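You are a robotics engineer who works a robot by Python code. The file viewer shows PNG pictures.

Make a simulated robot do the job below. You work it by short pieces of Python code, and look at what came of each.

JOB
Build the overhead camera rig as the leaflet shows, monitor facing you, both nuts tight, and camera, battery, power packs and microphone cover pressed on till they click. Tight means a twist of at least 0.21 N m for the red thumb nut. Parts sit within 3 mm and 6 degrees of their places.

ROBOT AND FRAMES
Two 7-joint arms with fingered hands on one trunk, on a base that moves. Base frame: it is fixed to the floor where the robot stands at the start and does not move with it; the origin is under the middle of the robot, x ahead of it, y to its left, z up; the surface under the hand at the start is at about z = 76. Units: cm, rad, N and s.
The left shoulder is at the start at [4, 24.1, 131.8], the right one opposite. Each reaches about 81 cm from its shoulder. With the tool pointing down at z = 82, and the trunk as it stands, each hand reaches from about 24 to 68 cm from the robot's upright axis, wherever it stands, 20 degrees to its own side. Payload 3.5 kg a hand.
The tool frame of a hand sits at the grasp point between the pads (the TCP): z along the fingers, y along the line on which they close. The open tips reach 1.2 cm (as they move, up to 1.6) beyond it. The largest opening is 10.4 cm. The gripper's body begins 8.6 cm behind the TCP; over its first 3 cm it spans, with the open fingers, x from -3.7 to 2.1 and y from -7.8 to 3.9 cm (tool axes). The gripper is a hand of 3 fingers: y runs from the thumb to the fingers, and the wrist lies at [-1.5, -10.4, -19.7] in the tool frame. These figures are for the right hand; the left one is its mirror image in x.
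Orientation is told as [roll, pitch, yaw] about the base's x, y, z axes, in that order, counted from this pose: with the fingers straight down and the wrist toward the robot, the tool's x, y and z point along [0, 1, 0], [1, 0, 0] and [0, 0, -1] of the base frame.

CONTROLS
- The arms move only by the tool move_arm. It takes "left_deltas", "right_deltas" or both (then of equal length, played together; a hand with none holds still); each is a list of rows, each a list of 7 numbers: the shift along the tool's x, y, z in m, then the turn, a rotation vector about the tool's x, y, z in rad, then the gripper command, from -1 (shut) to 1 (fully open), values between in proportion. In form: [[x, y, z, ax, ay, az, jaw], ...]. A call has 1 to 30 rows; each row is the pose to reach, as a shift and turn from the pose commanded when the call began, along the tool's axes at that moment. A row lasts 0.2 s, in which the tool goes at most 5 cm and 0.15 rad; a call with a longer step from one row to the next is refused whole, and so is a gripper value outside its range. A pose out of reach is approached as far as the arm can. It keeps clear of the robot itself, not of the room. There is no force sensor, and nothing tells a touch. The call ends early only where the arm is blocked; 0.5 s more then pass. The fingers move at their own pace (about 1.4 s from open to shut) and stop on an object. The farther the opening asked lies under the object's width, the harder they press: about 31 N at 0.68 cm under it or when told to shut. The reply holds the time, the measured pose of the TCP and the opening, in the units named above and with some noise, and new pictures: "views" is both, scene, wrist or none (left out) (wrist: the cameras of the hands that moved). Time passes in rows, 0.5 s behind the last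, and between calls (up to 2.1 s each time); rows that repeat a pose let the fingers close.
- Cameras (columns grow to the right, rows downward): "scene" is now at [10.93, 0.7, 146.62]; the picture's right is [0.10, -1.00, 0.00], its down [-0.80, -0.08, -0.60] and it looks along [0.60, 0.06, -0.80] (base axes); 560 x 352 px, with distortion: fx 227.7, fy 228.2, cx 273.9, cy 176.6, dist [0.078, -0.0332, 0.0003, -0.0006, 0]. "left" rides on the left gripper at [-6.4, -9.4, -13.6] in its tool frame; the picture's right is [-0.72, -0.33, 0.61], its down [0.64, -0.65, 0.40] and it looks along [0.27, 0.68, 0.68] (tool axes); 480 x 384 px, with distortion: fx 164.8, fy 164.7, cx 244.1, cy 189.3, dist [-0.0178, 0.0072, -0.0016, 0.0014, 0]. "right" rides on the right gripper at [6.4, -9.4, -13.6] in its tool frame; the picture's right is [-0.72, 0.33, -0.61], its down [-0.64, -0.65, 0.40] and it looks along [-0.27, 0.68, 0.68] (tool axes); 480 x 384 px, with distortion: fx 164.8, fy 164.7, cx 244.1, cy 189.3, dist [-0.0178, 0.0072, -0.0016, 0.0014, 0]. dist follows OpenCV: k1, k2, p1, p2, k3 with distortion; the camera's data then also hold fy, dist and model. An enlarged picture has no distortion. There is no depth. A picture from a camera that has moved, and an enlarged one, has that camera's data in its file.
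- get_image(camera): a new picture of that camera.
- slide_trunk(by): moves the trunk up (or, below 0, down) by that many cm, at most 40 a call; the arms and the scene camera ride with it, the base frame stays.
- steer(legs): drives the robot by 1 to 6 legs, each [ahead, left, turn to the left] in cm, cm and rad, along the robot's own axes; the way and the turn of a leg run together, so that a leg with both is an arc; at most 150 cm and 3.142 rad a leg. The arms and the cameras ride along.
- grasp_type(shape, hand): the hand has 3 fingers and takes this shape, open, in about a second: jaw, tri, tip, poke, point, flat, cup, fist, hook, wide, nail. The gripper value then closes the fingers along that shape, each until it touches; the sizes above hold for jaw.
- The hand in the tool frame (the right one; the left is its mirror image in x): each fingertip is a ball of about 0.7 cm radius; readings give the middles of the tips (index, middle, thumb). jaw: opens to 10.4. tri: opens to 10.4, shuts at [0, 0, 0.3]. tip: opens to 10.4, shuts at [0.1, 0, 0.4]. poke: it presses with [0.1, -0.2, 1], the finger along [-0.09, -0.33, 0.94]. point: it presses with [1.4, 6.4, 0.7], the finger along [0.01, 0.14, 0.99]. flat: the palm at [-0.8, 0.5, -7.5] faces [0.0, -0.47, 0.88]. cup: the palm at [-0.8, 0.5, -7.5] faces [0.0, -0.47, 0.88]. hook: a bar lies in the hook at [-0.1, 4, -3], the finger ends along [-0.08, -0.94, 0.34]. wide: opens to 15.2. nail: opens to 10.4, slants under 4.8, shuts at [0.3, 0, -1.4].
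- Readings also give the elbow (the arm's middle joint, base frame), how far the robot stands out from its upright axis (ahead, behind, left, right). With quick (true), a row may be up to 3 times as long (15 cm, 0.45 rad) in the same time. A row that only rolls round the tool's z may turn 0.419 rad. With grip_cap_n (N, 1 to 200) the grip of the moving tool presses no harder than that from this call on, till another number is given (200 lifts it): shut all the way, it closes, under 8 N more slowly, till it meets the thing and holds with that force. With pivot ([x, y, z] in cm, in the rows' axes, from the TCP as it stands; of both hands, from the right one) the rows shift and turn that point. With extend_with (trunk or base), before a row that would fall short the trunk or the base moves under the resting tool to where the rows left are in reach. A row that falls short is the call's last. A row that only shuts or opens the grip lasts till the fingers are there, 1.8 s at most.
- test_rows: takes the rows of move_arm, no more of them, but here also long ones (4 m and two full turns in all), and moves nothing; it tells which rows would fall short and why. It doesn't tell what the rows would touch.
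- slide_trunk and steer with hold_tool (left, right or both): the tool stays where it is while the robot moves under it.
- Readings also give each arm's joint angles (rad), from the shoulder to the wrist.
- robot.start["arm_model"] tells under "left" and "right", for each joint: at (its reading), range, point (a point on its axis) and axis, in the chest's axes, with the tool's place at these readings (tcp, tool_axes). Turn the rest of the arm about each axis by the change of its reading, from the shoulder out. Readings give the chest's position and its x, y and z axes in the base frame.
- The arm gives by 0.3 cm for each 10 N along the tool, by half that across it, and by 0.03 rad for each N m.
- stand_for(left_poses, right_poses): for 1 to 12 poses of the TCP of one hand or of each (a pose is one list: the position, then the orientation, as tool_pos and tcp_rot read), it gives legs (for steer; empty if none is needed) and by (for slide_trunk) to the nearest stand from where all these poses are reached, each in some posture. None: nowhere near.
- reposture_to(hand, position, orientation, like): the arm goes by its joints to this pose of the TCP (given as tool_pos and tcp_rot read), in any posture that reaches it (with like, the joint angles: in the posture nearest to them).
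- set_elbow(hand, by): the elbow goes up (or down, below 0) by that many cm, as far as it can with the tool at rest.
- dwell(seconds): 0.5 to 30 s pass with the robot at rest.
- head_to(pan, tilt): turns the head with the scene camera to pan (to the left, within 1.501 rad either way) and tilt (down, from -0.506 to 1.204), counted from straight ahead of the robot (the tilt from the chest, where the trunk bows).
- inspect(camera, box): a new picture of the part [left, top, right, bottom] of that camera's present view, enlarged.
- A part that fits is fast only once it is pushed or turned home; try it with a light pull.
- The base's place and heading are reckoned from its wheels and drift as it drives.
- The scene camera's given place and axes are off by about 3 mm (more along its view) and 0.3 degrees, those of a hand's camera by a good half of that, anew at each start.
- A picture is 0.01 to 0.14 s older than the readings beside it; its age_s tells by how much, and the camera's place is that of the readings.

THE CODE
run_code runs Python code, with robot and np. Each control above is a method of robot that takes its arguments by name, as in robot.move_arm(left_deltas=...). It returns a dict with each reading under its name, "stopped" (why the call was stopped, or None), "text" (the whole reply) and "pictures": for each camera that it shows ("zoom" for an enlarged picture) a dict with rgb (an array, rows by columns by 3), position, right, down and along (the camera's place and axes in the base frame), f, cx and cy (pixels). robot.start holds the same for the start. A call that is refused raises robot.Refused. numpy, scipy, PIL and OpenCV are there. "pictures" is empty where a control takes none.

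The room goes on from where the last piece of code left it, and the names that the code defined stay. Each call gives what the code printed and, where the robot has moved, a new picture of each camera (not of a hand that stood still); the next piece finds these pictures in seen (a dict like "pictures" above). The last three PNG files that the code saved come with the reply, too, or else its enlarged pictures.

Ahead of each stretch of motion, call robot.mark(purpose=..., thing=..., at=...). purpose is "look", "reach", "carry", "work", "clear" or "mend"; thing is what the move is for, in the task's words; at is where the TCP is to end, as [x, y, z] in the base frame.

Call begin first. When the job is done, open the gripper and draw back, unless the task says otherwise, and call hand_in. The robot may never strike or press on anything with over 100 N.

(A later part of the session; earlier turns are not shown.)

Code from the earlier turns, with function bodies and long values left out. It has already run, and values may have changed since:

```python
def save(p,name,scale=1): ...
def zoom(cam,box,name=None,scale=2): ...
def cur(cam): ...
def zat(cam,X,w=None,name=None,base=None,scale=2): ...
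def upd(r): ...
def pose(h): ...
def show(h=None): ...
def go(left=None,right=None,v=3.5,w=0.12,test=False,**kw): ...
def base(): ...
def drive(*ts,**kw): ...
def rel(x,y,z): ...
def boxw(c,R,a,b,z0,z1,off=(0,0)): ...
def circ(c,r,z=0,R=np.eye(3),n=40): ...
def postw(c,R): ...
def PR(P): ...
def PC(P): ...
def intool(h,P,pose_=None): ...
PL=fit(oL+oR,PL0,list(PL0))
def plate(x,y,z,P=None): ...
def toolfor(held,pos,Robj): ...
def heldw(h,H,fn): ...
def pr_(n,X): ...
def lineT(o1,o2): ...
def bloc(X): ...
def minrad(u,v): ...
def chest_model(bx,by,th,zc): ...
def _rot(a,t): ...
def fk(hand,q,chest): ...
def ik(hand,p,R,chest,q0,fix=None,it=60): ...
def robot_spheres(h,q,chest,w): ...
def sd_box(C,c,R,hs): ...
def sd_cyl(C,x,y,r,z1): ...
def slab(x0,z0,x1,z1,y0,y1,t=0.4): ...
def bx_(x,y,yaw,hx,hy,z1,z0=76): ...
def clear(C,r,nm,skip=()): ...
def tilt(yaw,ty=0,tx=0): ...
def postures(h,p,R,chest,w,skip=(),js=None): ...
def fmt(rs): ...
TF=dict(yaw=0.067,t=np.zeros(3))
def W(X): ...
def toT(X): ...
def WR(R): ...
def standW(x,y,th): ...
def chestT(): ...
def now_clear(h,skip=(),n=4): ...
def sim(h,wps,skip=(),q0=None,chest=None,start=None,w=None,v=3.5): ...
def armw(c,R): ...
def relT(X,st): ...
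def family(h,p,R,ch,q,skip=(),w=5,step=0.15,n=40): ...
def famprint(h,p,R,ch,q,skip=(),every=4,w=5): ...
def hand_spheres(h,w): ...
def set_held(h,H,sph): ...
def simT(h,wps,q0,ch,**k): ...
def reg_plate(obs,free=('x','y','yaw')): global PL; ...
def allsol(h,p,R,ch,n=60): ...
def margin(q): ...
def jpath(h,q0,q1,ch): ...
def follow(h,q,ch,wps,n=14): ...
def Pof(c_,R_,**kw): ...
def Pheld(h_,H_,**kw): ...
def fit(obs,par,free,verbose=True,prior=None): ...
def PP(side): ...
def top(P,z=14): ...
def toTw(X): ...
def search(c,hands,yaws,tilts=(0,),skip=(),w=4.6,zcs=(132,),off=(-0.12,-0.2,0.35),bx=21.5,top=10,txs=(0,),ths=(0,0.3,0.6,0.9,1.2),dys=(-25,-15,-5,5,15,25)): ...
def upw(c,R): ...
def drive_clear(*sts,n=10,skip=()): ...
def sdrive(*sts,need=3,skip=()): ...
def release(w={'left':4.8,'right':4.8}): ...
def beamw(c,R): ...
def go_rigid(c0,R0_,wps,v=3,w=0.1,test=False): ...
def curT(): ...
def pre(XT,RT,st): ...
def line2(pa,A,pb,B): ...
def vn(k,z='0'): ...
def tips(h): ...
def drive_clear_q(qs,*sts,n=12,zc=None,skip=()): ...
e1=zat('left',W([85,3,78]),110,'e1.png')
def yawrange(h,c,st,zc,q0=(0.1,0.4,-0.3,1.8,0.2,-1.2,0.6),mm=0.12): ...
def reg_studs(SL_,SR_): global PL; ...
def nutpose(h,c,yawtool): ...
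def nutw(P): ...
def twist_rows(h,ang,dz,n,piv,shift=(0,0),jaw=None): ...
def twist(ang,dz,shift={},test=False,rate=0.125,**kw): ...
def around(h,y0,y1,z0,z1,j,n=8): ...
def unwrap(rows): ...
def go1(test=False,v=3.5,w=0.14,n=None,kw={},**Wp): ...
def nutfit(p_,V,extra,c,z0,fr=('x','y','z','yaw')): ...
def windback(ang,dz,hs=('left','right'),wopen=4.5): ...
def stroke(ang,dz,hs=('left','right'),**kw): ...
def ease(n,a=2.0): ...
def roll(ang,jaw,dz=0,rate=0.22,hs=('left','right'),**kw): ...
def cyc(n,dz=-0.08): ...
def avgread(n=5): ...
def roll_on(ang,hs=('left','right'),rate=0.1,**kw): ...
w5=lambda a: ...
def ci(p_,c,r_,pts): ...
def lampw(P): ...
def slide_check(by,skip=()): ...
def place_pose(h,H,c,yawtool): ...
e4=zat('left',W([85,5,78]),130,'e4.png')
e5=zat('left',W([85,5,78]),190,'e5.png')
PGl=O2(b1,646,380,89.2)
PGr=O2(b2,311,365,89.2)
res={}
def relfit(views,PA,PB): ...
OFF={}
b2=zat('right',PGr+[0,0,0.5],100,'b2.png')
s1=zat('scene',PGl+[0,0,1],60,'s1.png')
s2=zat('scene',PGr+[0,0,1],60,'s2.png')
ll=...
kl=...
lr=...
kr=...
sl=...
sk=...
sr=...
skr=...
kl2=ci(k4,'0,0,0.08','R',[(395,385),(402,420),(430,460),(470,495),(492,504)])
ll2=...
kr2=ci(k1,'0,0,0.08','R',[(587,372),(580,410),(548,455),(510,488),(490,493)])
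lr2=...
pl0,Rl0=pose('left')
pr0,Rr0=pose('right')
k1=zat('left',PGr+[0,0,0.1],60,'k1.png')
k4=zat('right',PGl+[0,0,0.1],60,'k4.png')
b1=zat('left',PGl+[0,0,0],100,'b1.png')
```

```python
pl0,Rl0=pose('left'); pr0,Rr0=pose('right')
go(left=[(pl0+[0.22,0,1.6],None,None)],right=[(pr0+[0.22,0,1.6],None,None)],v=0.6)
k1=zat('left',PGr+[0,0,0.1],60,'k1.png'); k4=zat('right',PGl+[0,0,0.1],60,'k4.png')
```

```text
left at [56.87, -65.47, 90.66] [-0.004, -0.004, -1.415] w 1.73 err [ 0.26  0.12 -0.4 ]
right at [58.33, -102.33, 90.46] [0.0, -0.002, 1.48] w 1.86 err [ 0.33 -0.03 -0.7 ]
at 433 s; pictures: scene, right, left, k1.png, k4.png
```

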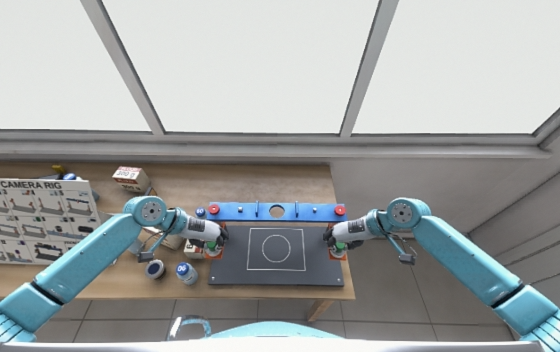

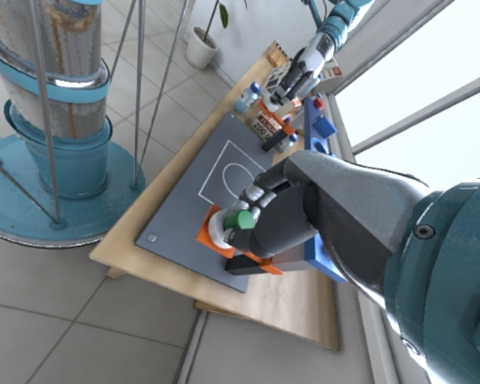

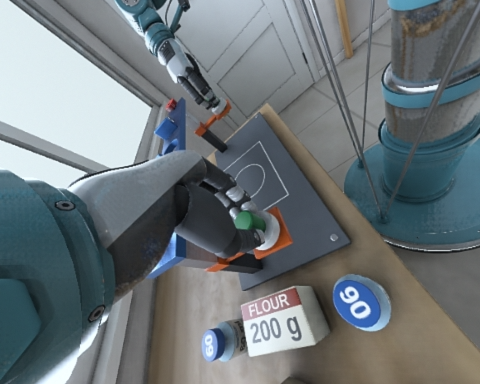

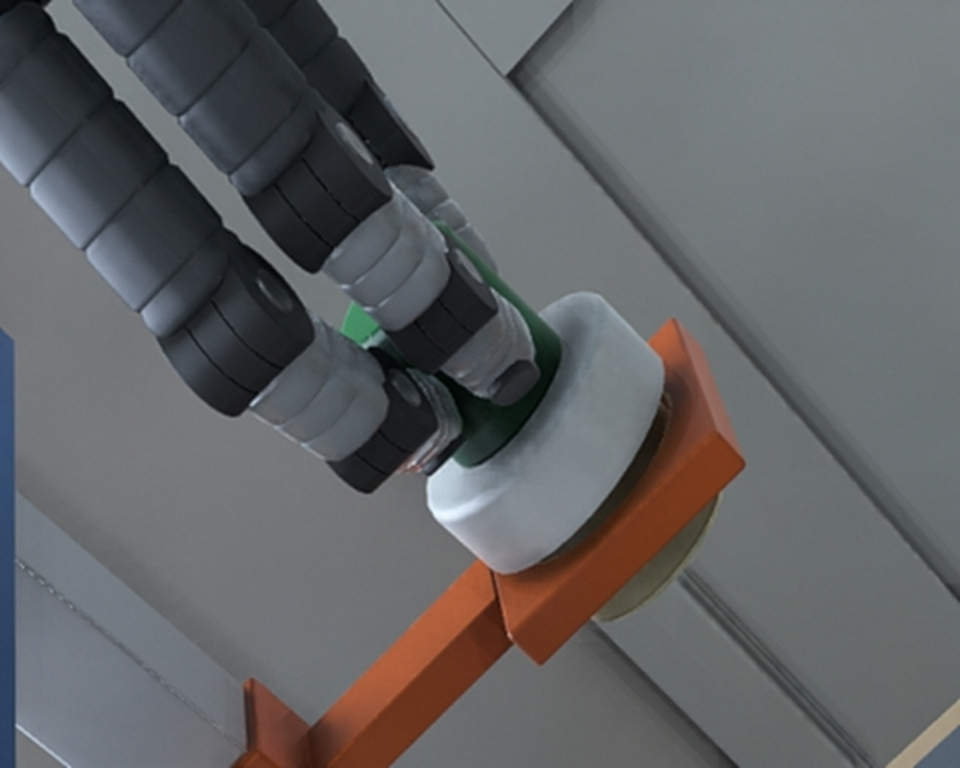

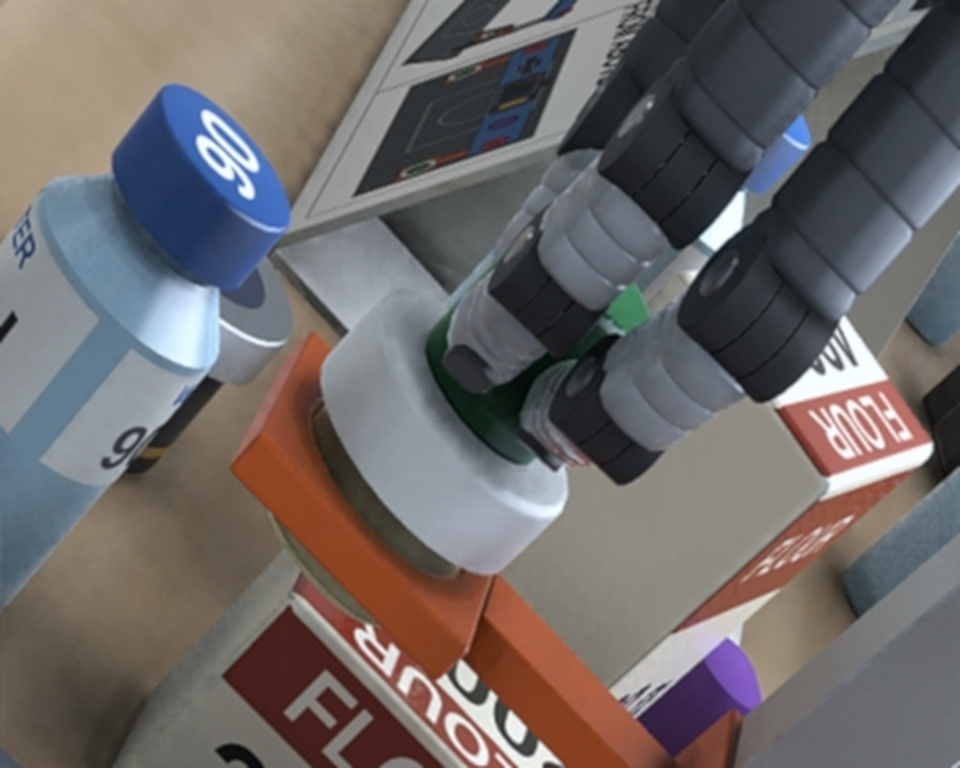

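```python
import inspect as _i
show()
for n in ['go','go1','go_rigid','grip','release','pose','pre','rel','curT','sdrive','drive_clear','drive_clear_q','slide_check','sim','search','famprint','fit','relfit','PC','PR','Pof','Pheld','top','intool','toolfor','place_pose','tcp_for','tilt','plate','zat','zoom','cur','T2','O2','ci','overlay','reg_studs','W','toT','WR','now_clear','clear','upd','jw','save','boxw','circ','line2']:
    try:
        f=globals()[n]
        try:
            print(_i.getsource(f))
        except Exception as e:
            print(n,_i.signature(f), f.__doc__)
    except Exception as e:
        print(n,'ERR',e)
```

```text
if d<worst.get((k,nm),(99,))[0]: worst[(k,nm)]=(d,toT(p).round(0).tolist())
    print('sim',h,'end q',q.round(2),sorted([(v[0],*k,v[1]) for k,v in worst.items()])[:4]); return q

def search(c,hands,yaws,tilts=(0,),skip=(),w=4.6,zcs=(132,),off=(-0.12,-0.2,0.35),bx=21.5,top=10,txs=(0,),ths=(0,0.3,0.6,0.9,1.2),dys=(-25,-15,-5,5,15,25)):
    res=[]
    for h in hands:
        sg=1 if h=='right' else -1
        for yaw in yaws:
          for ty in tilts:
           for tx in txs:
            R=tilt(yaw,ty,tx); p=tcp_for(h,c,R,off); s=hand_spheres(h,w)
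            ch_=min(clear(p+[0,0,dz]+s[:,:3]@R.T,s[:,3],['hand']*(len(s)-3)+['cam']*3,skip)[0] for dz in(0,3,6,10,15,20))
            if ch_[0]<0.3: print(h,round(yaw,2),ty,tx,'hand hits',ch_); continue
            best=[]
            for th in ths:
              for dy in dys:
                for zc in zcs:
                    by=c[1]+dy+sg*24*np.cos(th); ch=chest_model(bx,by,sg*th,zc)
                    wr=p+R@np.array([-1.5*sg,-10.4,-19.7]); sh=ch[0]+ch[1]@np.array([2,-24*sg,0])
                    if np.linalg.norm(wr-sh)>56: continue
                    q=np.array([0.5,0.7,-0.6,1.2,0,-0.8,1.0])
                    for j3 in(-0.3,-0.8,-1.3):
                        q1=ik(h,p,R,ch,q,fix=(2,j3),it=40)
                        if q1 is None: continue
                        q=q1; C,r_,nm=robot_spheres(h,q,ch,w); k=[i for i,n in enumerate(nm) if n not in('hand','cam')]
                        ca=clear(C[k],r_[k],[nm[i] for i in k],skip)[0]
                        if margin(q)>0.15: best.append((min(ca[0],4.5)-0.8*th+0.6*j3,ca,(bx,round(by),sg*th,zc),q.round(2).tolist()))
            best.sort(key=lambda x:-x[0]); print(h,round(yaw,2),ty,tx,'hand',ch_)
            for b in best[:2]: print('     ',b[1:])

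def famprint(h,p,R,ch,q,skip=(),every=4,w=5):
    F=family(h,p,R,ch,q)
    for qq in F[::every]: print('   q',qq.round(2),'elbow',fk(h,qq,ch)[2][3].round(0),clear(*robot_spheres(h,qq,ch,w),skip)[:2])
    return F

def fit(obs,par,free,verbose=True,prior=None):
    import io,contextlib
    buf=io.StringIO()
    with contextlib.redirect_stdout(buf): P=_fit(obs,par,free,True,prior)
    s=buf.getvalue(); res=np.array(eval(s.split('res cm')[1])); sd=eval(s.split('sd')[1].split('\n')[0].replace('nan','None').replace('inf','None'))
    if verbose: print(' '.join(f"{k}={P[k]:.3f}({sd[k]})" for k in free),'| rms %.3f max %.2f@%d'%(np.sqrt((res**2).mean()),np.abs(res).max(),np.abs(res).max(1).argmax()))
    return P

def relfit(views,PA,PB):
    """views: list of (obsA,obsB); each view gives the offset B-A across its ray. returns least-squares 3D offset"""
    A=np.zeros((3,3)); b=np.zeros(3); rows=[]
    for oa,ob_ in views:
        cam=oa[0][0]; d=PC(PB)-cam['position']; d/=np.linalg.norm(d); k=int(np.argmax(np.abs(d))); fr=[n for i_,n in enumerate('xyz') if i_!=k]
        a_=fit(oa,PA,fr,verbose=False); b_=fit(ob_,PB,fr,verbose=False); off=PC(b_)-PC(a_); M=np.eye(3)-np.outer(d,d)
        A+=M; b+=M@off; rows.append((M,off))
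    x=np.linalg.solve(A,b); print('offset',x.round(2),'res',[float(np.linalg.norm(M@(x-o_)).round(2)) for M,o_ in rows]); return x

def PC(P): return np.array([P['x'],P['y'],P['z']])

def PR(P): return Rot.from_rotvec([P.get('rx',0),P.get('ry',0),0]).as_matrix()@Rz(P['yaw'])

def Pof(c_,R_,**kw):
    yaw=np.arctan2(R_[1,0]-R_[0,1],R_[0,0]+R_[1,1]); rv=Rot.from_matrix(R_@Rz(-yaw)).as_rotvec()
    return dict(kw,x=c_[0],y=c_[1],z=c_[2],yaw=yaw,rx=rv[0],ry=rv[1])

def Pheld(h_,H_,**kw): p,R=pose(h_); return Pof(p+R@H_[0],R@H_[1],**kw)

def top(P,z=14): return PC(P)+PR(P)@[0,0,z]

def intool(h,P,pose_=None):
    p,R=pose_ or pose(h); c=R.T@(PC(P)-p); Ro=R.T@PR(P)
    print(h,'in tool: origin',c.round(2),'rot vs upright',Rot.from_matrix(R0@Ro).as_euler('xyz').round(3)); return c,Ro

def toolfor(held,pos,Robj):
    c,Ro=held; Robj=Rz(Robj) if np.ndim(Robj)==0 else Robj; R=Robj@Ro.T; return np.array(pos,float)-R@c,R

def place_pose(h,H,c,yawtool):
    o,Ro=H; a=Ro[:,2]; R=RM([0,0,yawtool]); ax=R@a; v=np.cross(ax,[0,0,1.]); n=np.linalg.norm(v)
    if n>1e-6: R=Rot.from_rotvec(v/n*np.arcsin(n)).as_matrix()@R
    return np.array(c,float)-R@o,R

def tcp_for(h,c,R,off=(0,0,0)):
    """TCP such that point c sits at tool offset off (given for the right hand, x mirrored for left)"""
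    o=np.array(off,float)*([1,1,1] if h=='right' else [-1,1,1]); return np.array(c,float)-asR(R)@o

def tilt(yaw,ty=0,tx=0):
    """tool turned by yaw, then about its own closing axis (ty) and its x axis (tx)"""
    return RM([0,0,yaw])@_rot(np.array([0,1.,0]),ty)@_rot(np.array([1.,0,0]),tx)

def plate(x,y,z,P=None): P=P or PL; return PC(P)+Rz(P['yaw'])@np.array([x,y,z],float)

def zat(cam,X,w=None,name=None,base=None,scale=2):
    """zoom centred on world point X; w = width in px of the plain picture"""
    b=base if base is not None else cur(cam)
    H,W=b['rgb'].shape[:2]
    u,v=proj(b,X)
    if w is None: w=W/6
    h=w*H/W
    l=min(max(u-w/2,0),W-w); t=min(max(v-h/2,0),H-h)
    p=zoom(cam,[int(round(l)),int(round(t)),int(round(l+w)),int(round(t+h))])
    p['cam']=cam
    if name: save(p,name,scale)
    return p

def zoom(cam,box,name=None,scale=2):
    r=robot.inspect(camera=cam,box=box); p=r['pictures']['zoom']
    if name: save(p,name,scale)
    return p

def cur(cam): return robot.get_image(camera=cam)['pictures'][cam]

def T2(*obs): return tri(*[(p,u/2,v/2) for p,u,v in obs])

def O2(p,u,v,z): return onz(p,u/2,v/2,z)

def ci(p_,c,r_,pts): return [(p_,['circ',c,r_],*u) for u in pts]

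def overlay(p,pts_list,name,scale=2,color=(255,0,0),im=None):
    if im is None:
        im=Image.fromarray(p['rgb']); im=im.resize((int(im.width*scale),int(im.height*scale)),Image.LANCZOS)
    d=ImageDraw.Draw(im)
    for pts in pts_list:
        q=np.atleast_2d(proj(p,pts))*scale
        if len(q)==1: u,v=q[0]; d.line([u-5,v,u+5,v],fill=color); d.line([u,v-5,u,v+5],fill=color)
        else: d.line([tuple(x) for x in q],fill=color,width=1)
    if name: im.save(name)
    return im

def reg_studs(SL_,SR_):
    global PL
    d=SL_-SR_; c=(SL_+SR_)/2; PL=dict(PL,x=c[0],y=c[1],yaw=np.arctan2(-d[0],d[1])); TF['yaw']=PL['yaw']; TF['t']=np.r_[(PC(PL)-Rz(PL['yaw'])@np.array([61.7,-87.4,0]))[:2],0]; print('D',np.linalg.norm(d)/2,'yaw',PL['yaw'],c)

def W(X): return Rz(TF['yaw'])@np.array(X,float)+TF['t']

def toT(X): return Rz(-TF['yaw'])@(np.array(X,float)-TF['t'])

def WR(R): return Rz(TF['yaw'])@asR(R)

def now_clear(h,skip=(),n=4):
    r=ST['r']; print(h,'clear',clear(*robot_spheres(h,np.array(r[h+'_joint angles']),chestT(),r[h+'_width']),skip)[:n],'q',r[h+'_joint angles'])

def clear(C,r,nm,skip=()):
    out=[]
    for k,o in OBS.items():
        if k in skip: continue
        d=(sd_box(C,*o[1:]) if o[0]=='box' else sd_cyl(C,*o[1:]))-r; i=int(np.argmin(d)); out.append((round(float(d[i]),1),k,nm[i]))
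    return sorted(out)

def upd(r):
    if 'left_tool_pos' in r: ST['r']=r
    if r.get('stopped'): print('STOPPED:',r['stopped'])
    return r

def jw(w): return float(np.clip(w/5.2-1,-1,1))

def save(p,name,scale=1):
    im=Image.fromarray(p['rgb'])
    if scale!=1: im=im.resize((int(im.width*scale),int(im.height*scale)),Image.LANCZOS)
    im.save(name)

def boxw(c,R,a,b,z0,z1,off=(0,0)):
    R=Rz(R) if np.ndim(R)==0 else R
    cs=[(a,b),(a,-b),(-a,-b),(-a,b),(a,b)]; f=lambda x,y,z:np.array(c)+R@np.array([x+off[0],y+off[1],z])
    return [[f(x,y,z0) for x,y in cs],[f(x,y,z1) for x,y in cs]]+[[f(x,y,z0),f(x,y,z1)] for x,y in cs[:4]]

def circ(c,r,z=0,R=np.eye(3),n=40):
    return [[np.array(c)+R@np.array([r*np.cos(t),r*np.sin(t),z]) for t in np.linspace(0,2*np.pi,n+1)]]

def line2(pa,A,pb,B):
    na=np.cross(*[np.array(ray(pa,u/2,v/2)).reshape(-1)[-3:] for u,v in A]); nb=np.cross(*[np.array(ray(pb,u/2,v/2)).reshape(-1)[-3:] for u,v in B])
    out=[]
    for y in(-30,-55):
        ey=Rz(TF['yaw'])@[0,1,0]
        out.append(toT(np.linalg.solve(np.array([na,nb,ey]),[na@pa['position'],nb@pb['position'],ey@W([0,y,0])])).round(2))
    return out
at 433 s; pictures: none, as the robot has not moved
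```

```python
show()
```

```text
left [56.87, -65.47, 90.66] [-0.004, -0.004, -1.415] w 1.73 q [0.243, 0.592, -0.593, 1.574, 1.204, -1.124, -1.141] el [31.3, -44.66, 115.81]
right [58.33, -102.33, 90.46] [0.0, -0.002, 1.48] w 1.86 q [0.22, 0.632, -0.578, 1.576, 1.236, -1.098, -1.159] el [34.18, -124.73, 116.47]
t 433.3 base [22.53, -84.87, 0.047] chest [23.1, -84.64, 140.83] out [40.7, 24.0, 47.2, 48.3]
at 433 s; pictures: none, as the robot has not moved
```

```python
s=cur('scene'); save(s,'s.png',2)
l=cur('left'); save(l,'l.png',2)
r_=cur('right'); save(r_,'r.png',2)
```

```text
at 433 s; pictures: s.png, l.png, r.png
```

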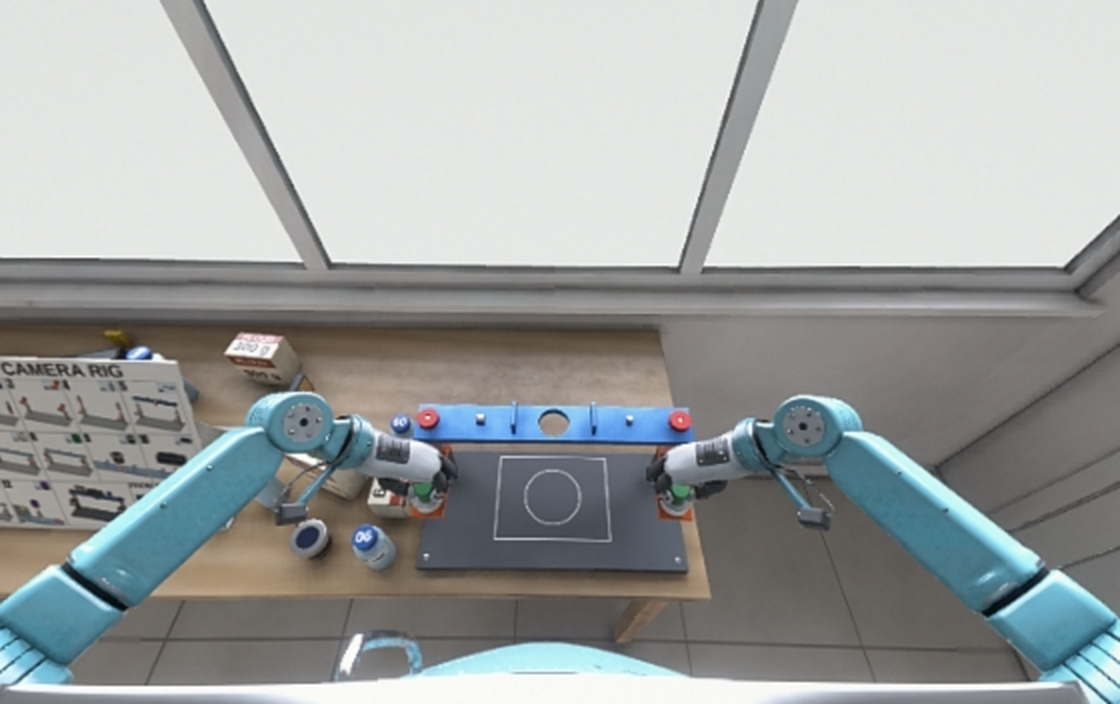

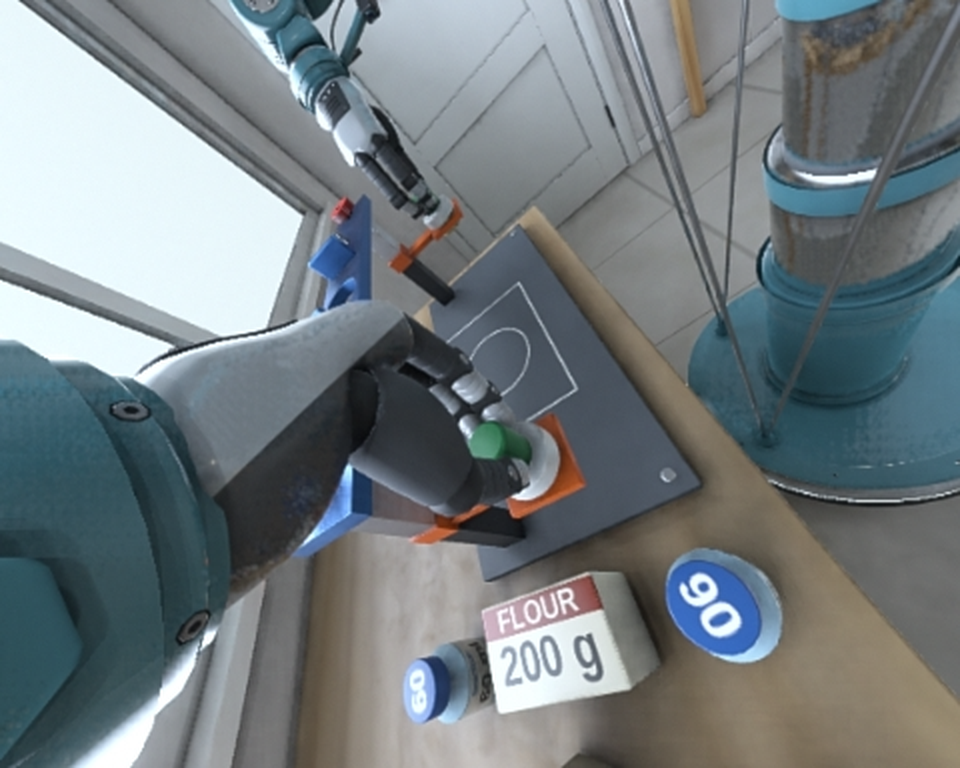

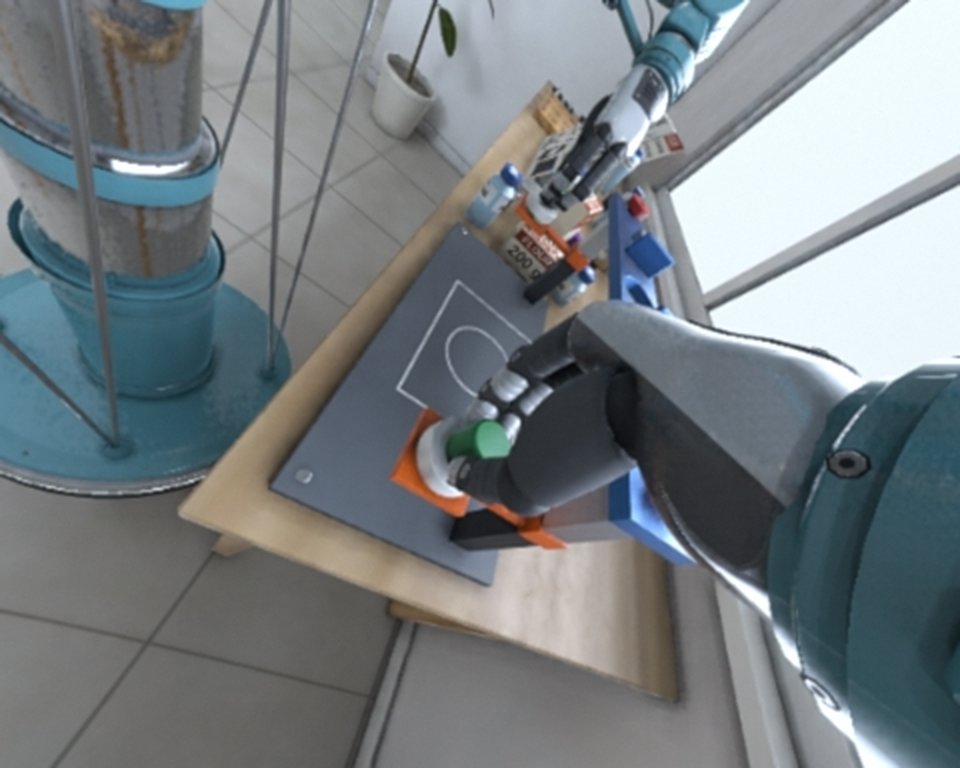

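```python
pl,Rl=pose('left'); pr,Rr=pose('right')
robot.mark(purpose='carry',thing='lamps with power packs, back into their seats',at=[56.87,-65.47,89.8])
upd(robot.move_arm(left_deltas=[[0,0,d*0.0085,0,0,0,-1] for d in(0.4,0.8,1)],right_deltas=[[0,0,d*0.0065,0,0,0,-1] for d in(0.4,0.8,1)]))
show()
robot.mark(purpose='clear',thing='power packs',at=(pl+[-0.5,0,3.8]).round(1).tolist())
release({'left':4.2,'right':4.2})
pl,Rl=pose('left'); pr,Rr=pose('right')
zl=zat('left',pl+[0,0,-1],120,'l.png'); zr=zat('right',pr+[0,0,-1],120,'r.png')
```

```text
left [56.72, -65.63, 89.77] [-0.004, -0.007, -1.415] w 1.73 q [0.244, 0.579, -0.599, 1.541, 1.208, -1.11, -1.169] el [31.49, -45.11, 115.69]
right [58.23, -102.26, 89.87] [-0.001, -0.004, 1.481] w 1.86 q [0.22, 0.625, -0.581, 1.559, 1.236, -1.089, -1.175] el [34.52, -124.56, 116.47]
t 434.6 base [22.52, -84.88, 0.047] chest [23.03, -84.63, 140.8] out [40.6, 24.0, 46.9, 48.1]
{'left': (4.08, [57.01, -65.61, 89.78]), 'right': (4.19, [58.39, -102.39, 89.85])}
at 436 s; pictures: scene, right, left, l.png, r.png
```

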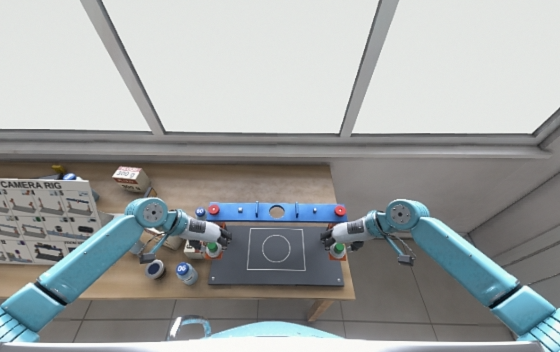

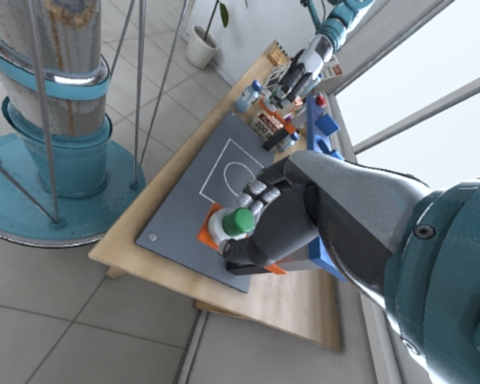

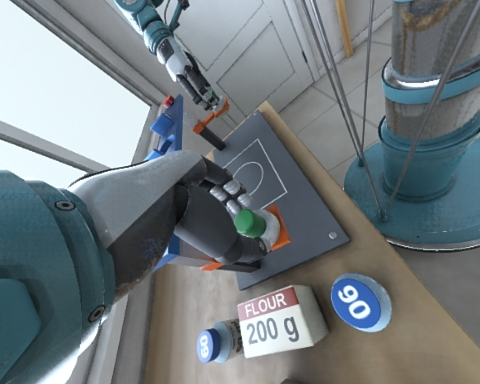

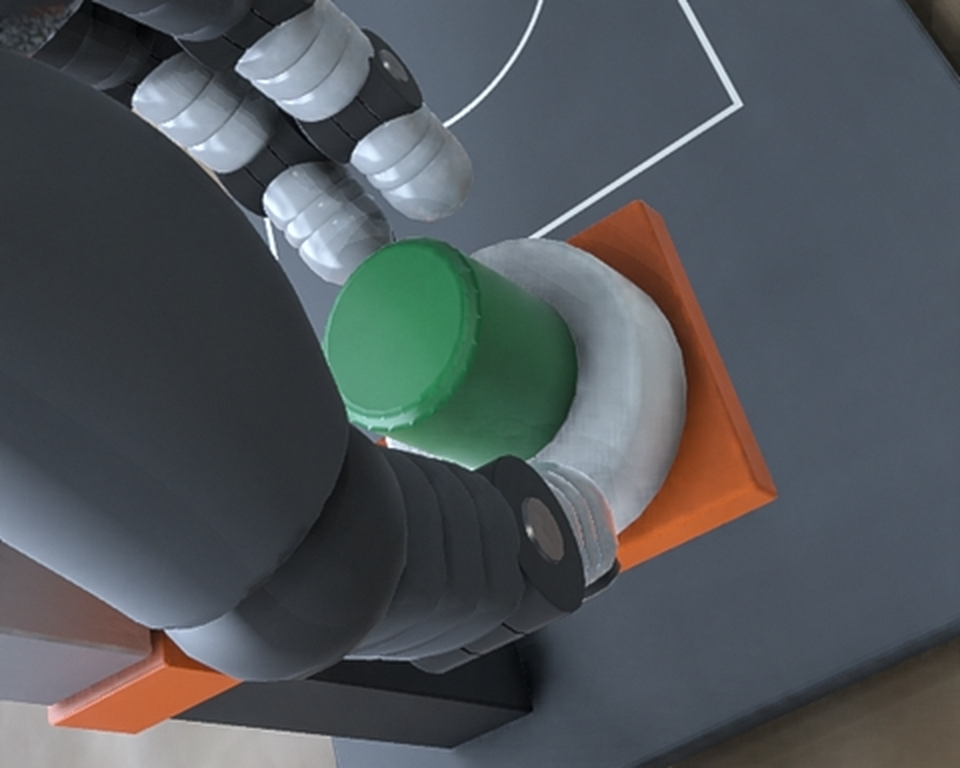

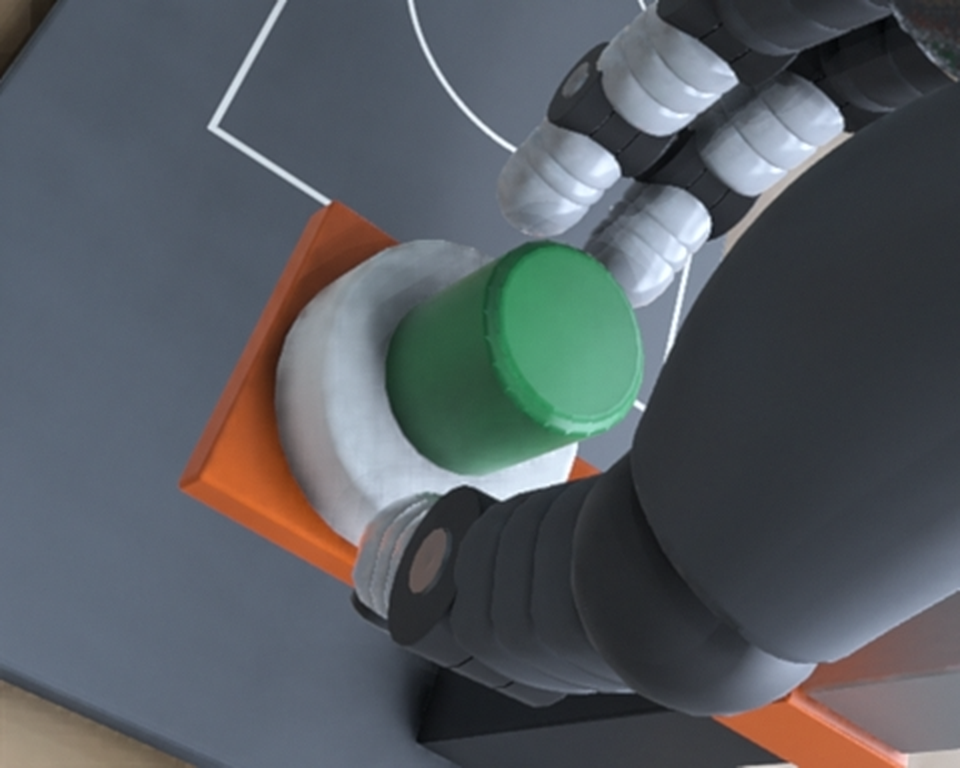

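```python
import os,glob
print(os.getcwd(), sorted(glob.glob('*.png')))
for n in ['e1','e2','e3','e4','e5','d1','d3']:
    v=globals().get(n); print(n,type(v), (v['position'] if isinstance(v,dict) and 'position' in v else None))
save(e1,'v1.png',2); save(e4,'v2.png',2); save(e5,'v3.png',2)
```

```text
/workdir/runs/start0 ['a1.png', 'a2.png', 'a3.png', 'a4.png', 'b1.png', 'b2.png', 'b3.png', 'b4.png', 'c1.png', 'c2.png', 'c3.png', 'c4.png', 'c5.png', 'c6.png', 'd1.png', 'd2.png', 'd3.png', 'e1.png', 'e2.png', 'e3.png', 'e4.png', 'e5.png', 'g3.png', 'g4.png', 'h3.png', 'h4.png', 'i3.png', 'i4.png', 'j3.png', 'j4.png', 'k1.png', 'k2.png', 'k3.png', 'k4.png', 'k5.png', 'l.png', 'left_o.png', 'm3.png', 'm4.png', 'o.png', 'r.png', 'right_o.png', 's.png', 's1.png', 's2.png', 's3.png', 'z1.png', 'z2.png', 'z3.png']
e1 <class 'dict'> [ 59.87  26.32 114.63]
e2 <class 'dict'> [ 59.87  26.32 114.63]
e3 <class 'dict'> [ 34.82   5.65 138.7 ]
e4 <class 'dict'> [ 76.44   8.31 122.1 ]
e5 <class 'dict'> [ 76.57   8.1  101.59]
d1 <class 'dict'> [ 70.76 -40.9  119.53]
d3 <class 'dict'> [ 79.13 -42.27 100.16]
at 436 s; pictures: v1.png, v2.png, v3.png
```

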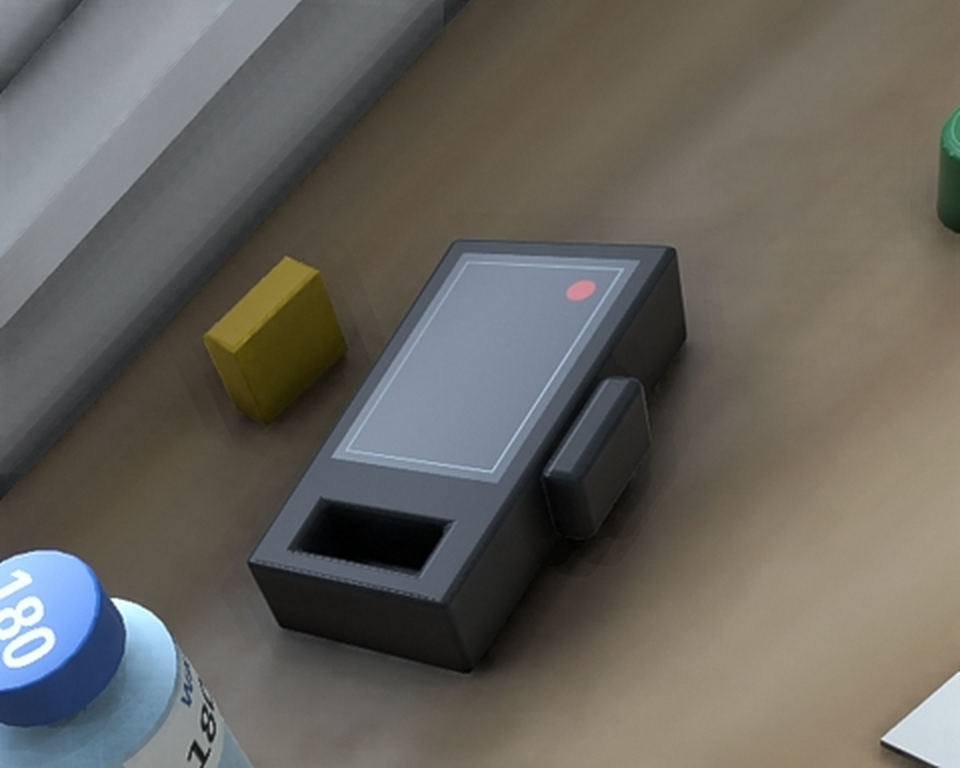

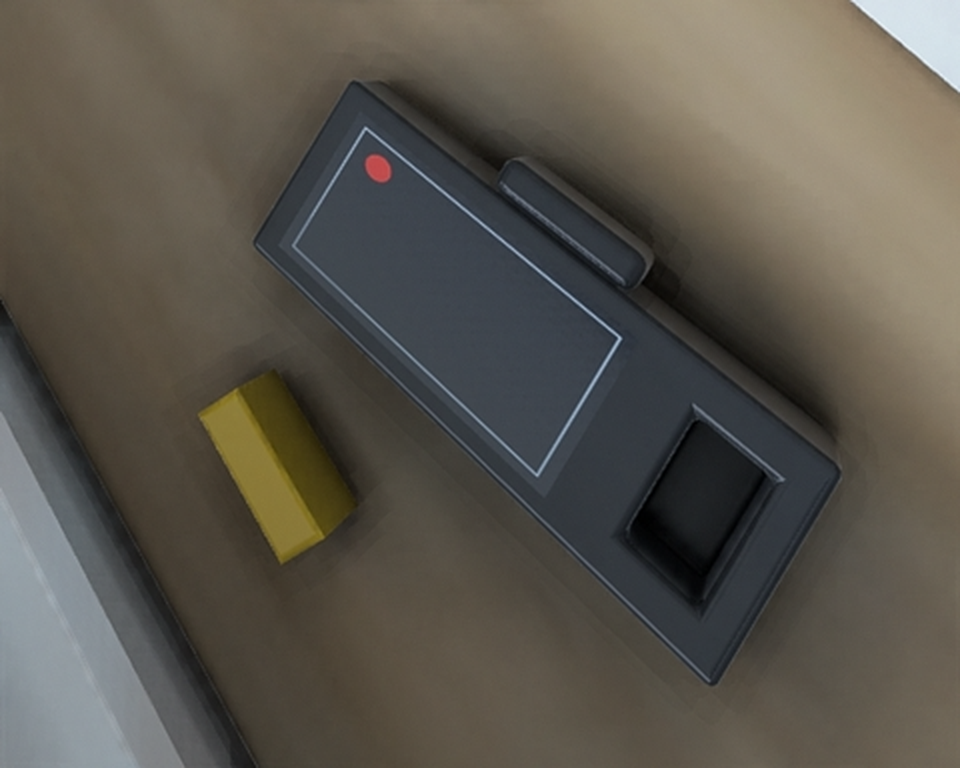

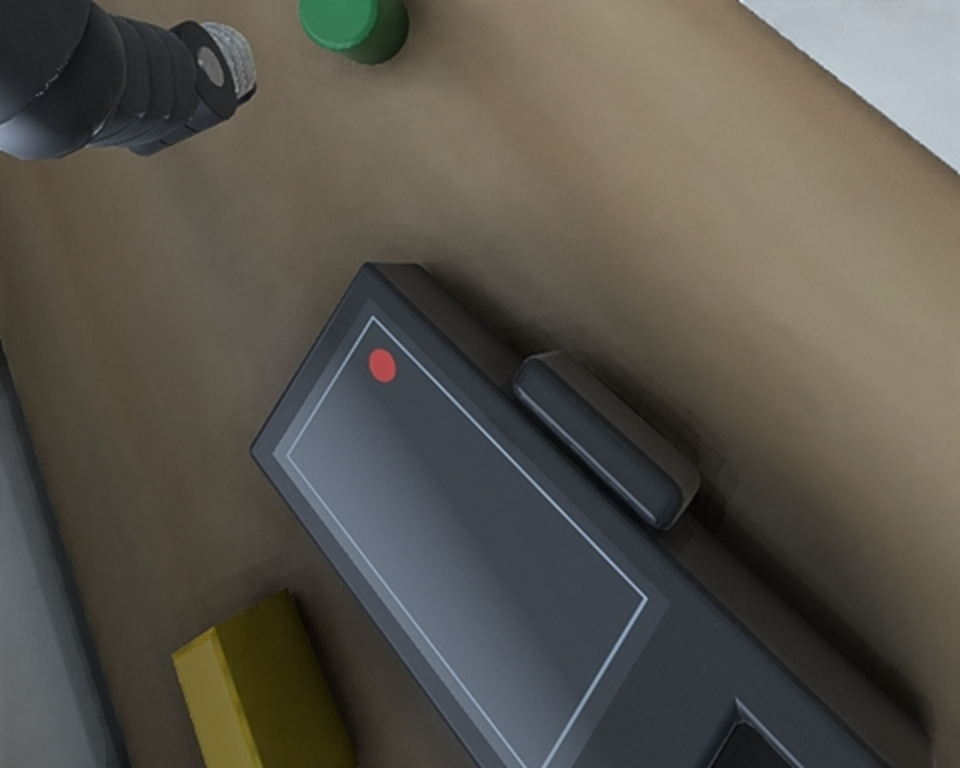

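```python
z=zoom('scene',[0,222,64,262],'z1.png',2)
z=zoom('scene',[30,222,94,270],'z2.png',2)
cands=[(k,v['position'].round(0) if hasattr(v['position'],'round') else v['position'],v['rgb'].shape) for k,v in list(globals().items()) if isinstance(v,dict) and 'rgb' in v and 'position' in v]
for c in cands: print(c)
```

```text
('sc', array([ 11.,   1., 147.]), (352, 560, 3))
('L', array([ 32.,  11., 120.]), (384, 480, 3))
('v', array([ 79., -42., 100.]), (384, 480, 3))
('S1', array([  8.,  -2., 169.]), (352, 560, 3))
('z', array([ 32., -84., 156.]), (350, 560, 3))
('l_', array([ 45., -67., 110.]), (384, 480, 3))
('r_', array([  51., -111.,  104.]), (384, 480, 3))
('r2', array([ 43., -10., 107.]), (384, 480, 3))
('l2', array([  51., -111.,  101.]), (384, 480, 3))
('g', array([ 45.,  51., 120.]), (384, 480, 3))
('i', array([ 45.,  26., 118.]), (384, 480, 3))
('s', array([ 32., -84., 156.]), (352, 560, 3))
('r3', array([ 43., -10., 107.]), (384, 480, 3))
('S2', array([ 23.,  38., 153.]), (352, 560, 3))
('l3', array([54., 53., 98.]), (384, 480, 3))
('S3', array([ 30., -87., 153.]), (352, 560, 3))
('sL', array([ 30., -87., 153.]), (350, 560, 3))
('sR', array([ 30., -87., 153.]), (350, 560, 3))
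('lp', array([ 57., -72., 109.]), (384, 480, 3))
('rp', array([ 59., -96., 107.]), (384, 480, 3))
('sp', array([ 30., -87., 153.]), (350, 560, 3))
('S4', array([ 30., -87., 153.]), (352, 560, 3))
('l', array([ 49., -57., 104.]), (384, 480, 3))
('b_', array([ 53., -98., 120.]), (384, 480, 3))
('R5', array([ 47., -13., 123.]), (384, 480, 3))
('S5', array([ 31.,  12., 153.]), (352, 560, 3))
('L5', array([ 56.,   6., 123.]), (384, 480, 3))
('q_', array([ 56.,   6., 123.]), (384, 480, 3))
('la', array([ 45., -67., 110.]), (384, 480, 3))
('L6', array([76., 29., 99.]), (384, 480, 3))
('j3', array([ 68., -77., 111.]), (384, 480, 3))
('r_0', array([ 31.,  12., 153.]), (350, 560, 3))
('ra', array([  53., -129.,  116.]), (384, 480, 3))
('R7', array([ 76.,   6., 124.]), (384, 480, 3))
('x1', array([ 30., -85., 157.]), (350, 560, 3))
('x2', array([ 30., -85., 157.]), (350, 560, 3))
('x3', array([ 75., -92., 107.]), (384, 480, 3))
('w_', array([ 76.,   6., 124.]), (384, 480, 3))
('v_', array([ 76.,   6., 124.]), (384, 480, 3))
('V', array([ 33., -85., 155.]), (350, 560, 3))
('ub', array([ 75., -11., 102.]), (384, 480, 3))
('R8', array([ 75., -11., 120.]), (384, 480, 3))
('f1', array([ 30., -85., 157.]), (350, 560, 3))
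('f2', array([ 69., -77., 118.]), (384, 480, 3))
('f3', array([ 30., -85., 157.]), (350, 560, 3))
('b1', array([ 49., -57., 103.]), (384, 480, 3))
('b2', array([  51., -111.,  104.]), (384, 480, 3))
('b3', array([ 68., -77., 111.]), (384, 480, 3))
('c1', array([ 76.,   8., 122.]), (384, 480, 3))
('c2', array([ 77.,   8., 102.]), (384, 480, 3))
('s1', array([ 32., -84., 156.]), (350, 560, 3))
('a1', array([ 60.,  26., 115.]), (384, 480, 3))
('a2', array([70., 26., 93.]), (384, 480, 3))
('a3', array([70., 27., 91.]), (384, 480, 3))
('c3', array([ 73., -38.,  91.]), (384, 480, 3))
('c4', array([ 11., -41., 124.]), (384, 480, 3))
('d1', array([ 71., -41., 120.]), (384, 480, 3))
('d2', array([ 71., -41., 120.]), (384, 480, 3))
('c5', array([76.,  7., 91.]), (384, 480, 3))
('e1', array([ 60.,  26., 115.]), (384, 480, 3))
('e2', array([ 60.,  26., 115.]), (384, 480, 3))
('e3', array([ 35.,   6., 139.]), (350, 560, 3))
('c6', array([ 45., -35., 138.]), (384, 480, 3))
('a4', array([ 61.,  23., 124.]), (384, 480, 3))
('b4', array([  73., -112.,  111.]), (384, 480, 3))
('s2', array([ 32., -84., 156.]), (350, 560, 3))
('s3', array([ 67., -77., 112.]), (384, 480, 3))
('g3', array([ 68., -76., 111.]), (384, 480, 3))
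('g4', array([  73., -112.,  111.]), (384, 480, 3))
('h3', array([ 54., -63., 111.]), (384, 480, 3))
('h4', array([  55., -103.,  111.]), (384, 480, 3))
('k1', array([ 49., -57., 104.]), (384, 480, 3))
('k2', array([ 49., -57., 106.]), (384, 480, 3))
('k3', array([  51., -111.,  105.]), (384, 480, 3))
('i3', array([ 70., -55., 111.]), (384, 480, 3))
('i4', array([ 68., -90., 111.]), (384, 480, 3))
('k4', array([  51., -111.,  104.]), (384, 480, 3))
('j4', array([  73., -112.,  111.]), (384, 480, 3))
('m3', array([ 58., -56., 110.]), (384, 480, 3))
('m4', array([ 60., -93., 110.]), (384, 480, 3))
('q3', array([ 54., -63., 111.]), (384, 480, 3))
('q4', array([  56., -106.,  110.]), (384, 480, 3))
('k5', array([ 34., -83., 157.]), (350, 560, 3))
('d3', array([ 79., -42., 100.]), (384, 480, 3))
('l1', array([ 49., -57., 101.]), (384, 480, 3))
('e4', array([ 76.,   8., 122.]), (384, 480, 3))
('e5', array([ 77.,   8., 102.]), (384, 480, 3))
('kk', array([ 49., -57., 106.]), (384, 480, 3))
('zl', array([ 49., -57., 103.]), (384, 480, 3))
('zr', array([  51., -111.,  103.]), (384, 480, 3))
at 436 s; pictures: z1.png, z2.png
```

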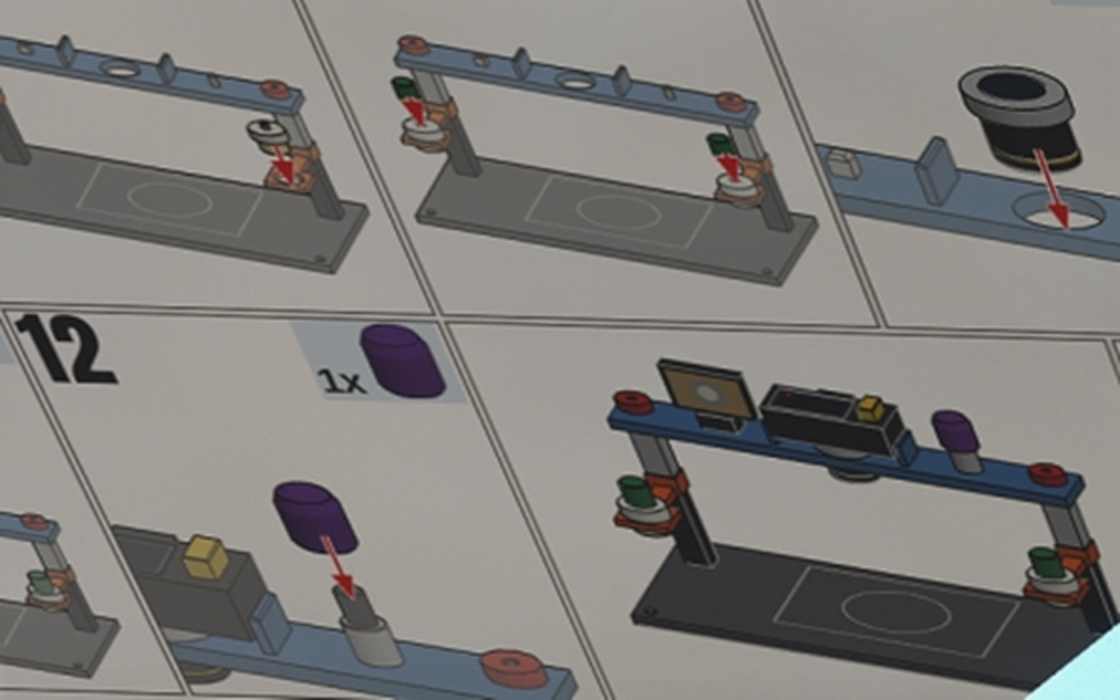

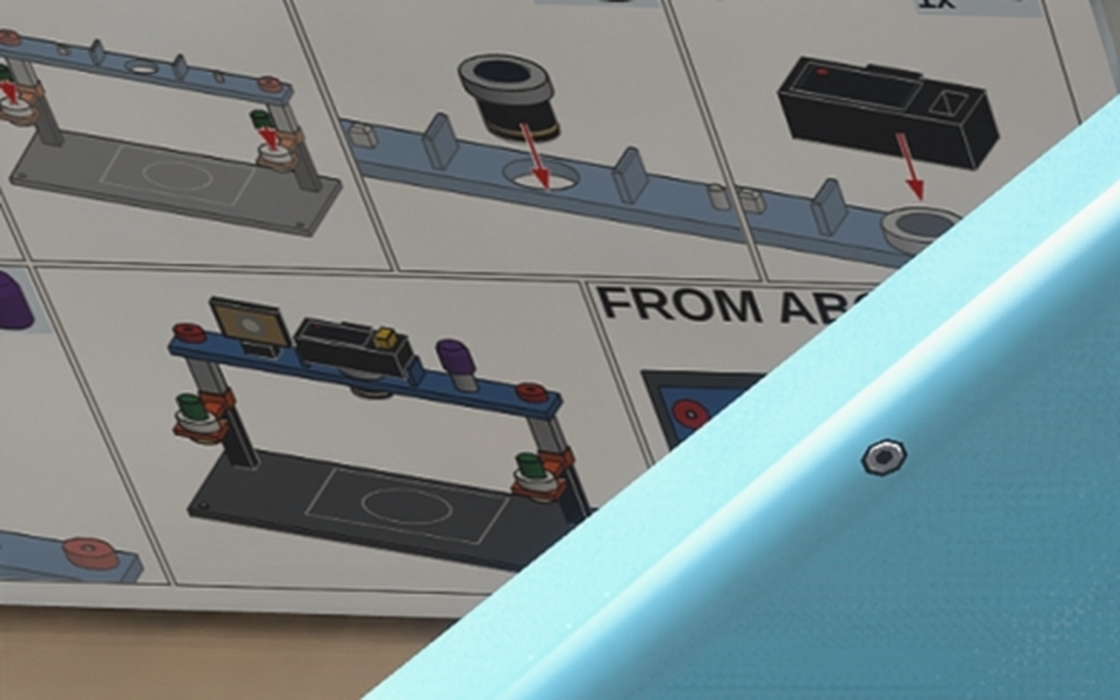

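```python
S=cur('scene')
ls=zat('scene',W([49.85,-49.3,78.5]),50,'z1.png',base=S)
hs=zat('scene',plate(0,0,0)*[1,1,0]+[0,0,95.6],93,'z2.png',base=S)
print(PL, TF, W([49.85,-49.3,78.5]))
```

```text
{'x': np.float64(66.42811695648284), 'y': np.float64(-83.87160012741776), 'z': 77.2, 'yaw': np.float64(0.03136469361726574), 'D': 18.52, 'b': np.float64(0.7867392336073219), 'ph': np.float64(2.7707915653122313), 'xb': np.float64(3.134731510776199), 'xf': np.float64(-11.13065505008866), 'w': np.float64(9.51780985865377), 'xB': np.float64(4.369483861368094), 'W': np.float64(21.455031169285093)} {'yaw': np.float64(0.03136469361726574), 't': array([2.018, 1.551, 0.   ])} [ 53.389 -46.162  78.5  ]
at 436 s; pictures: z1.png, z2.png
```

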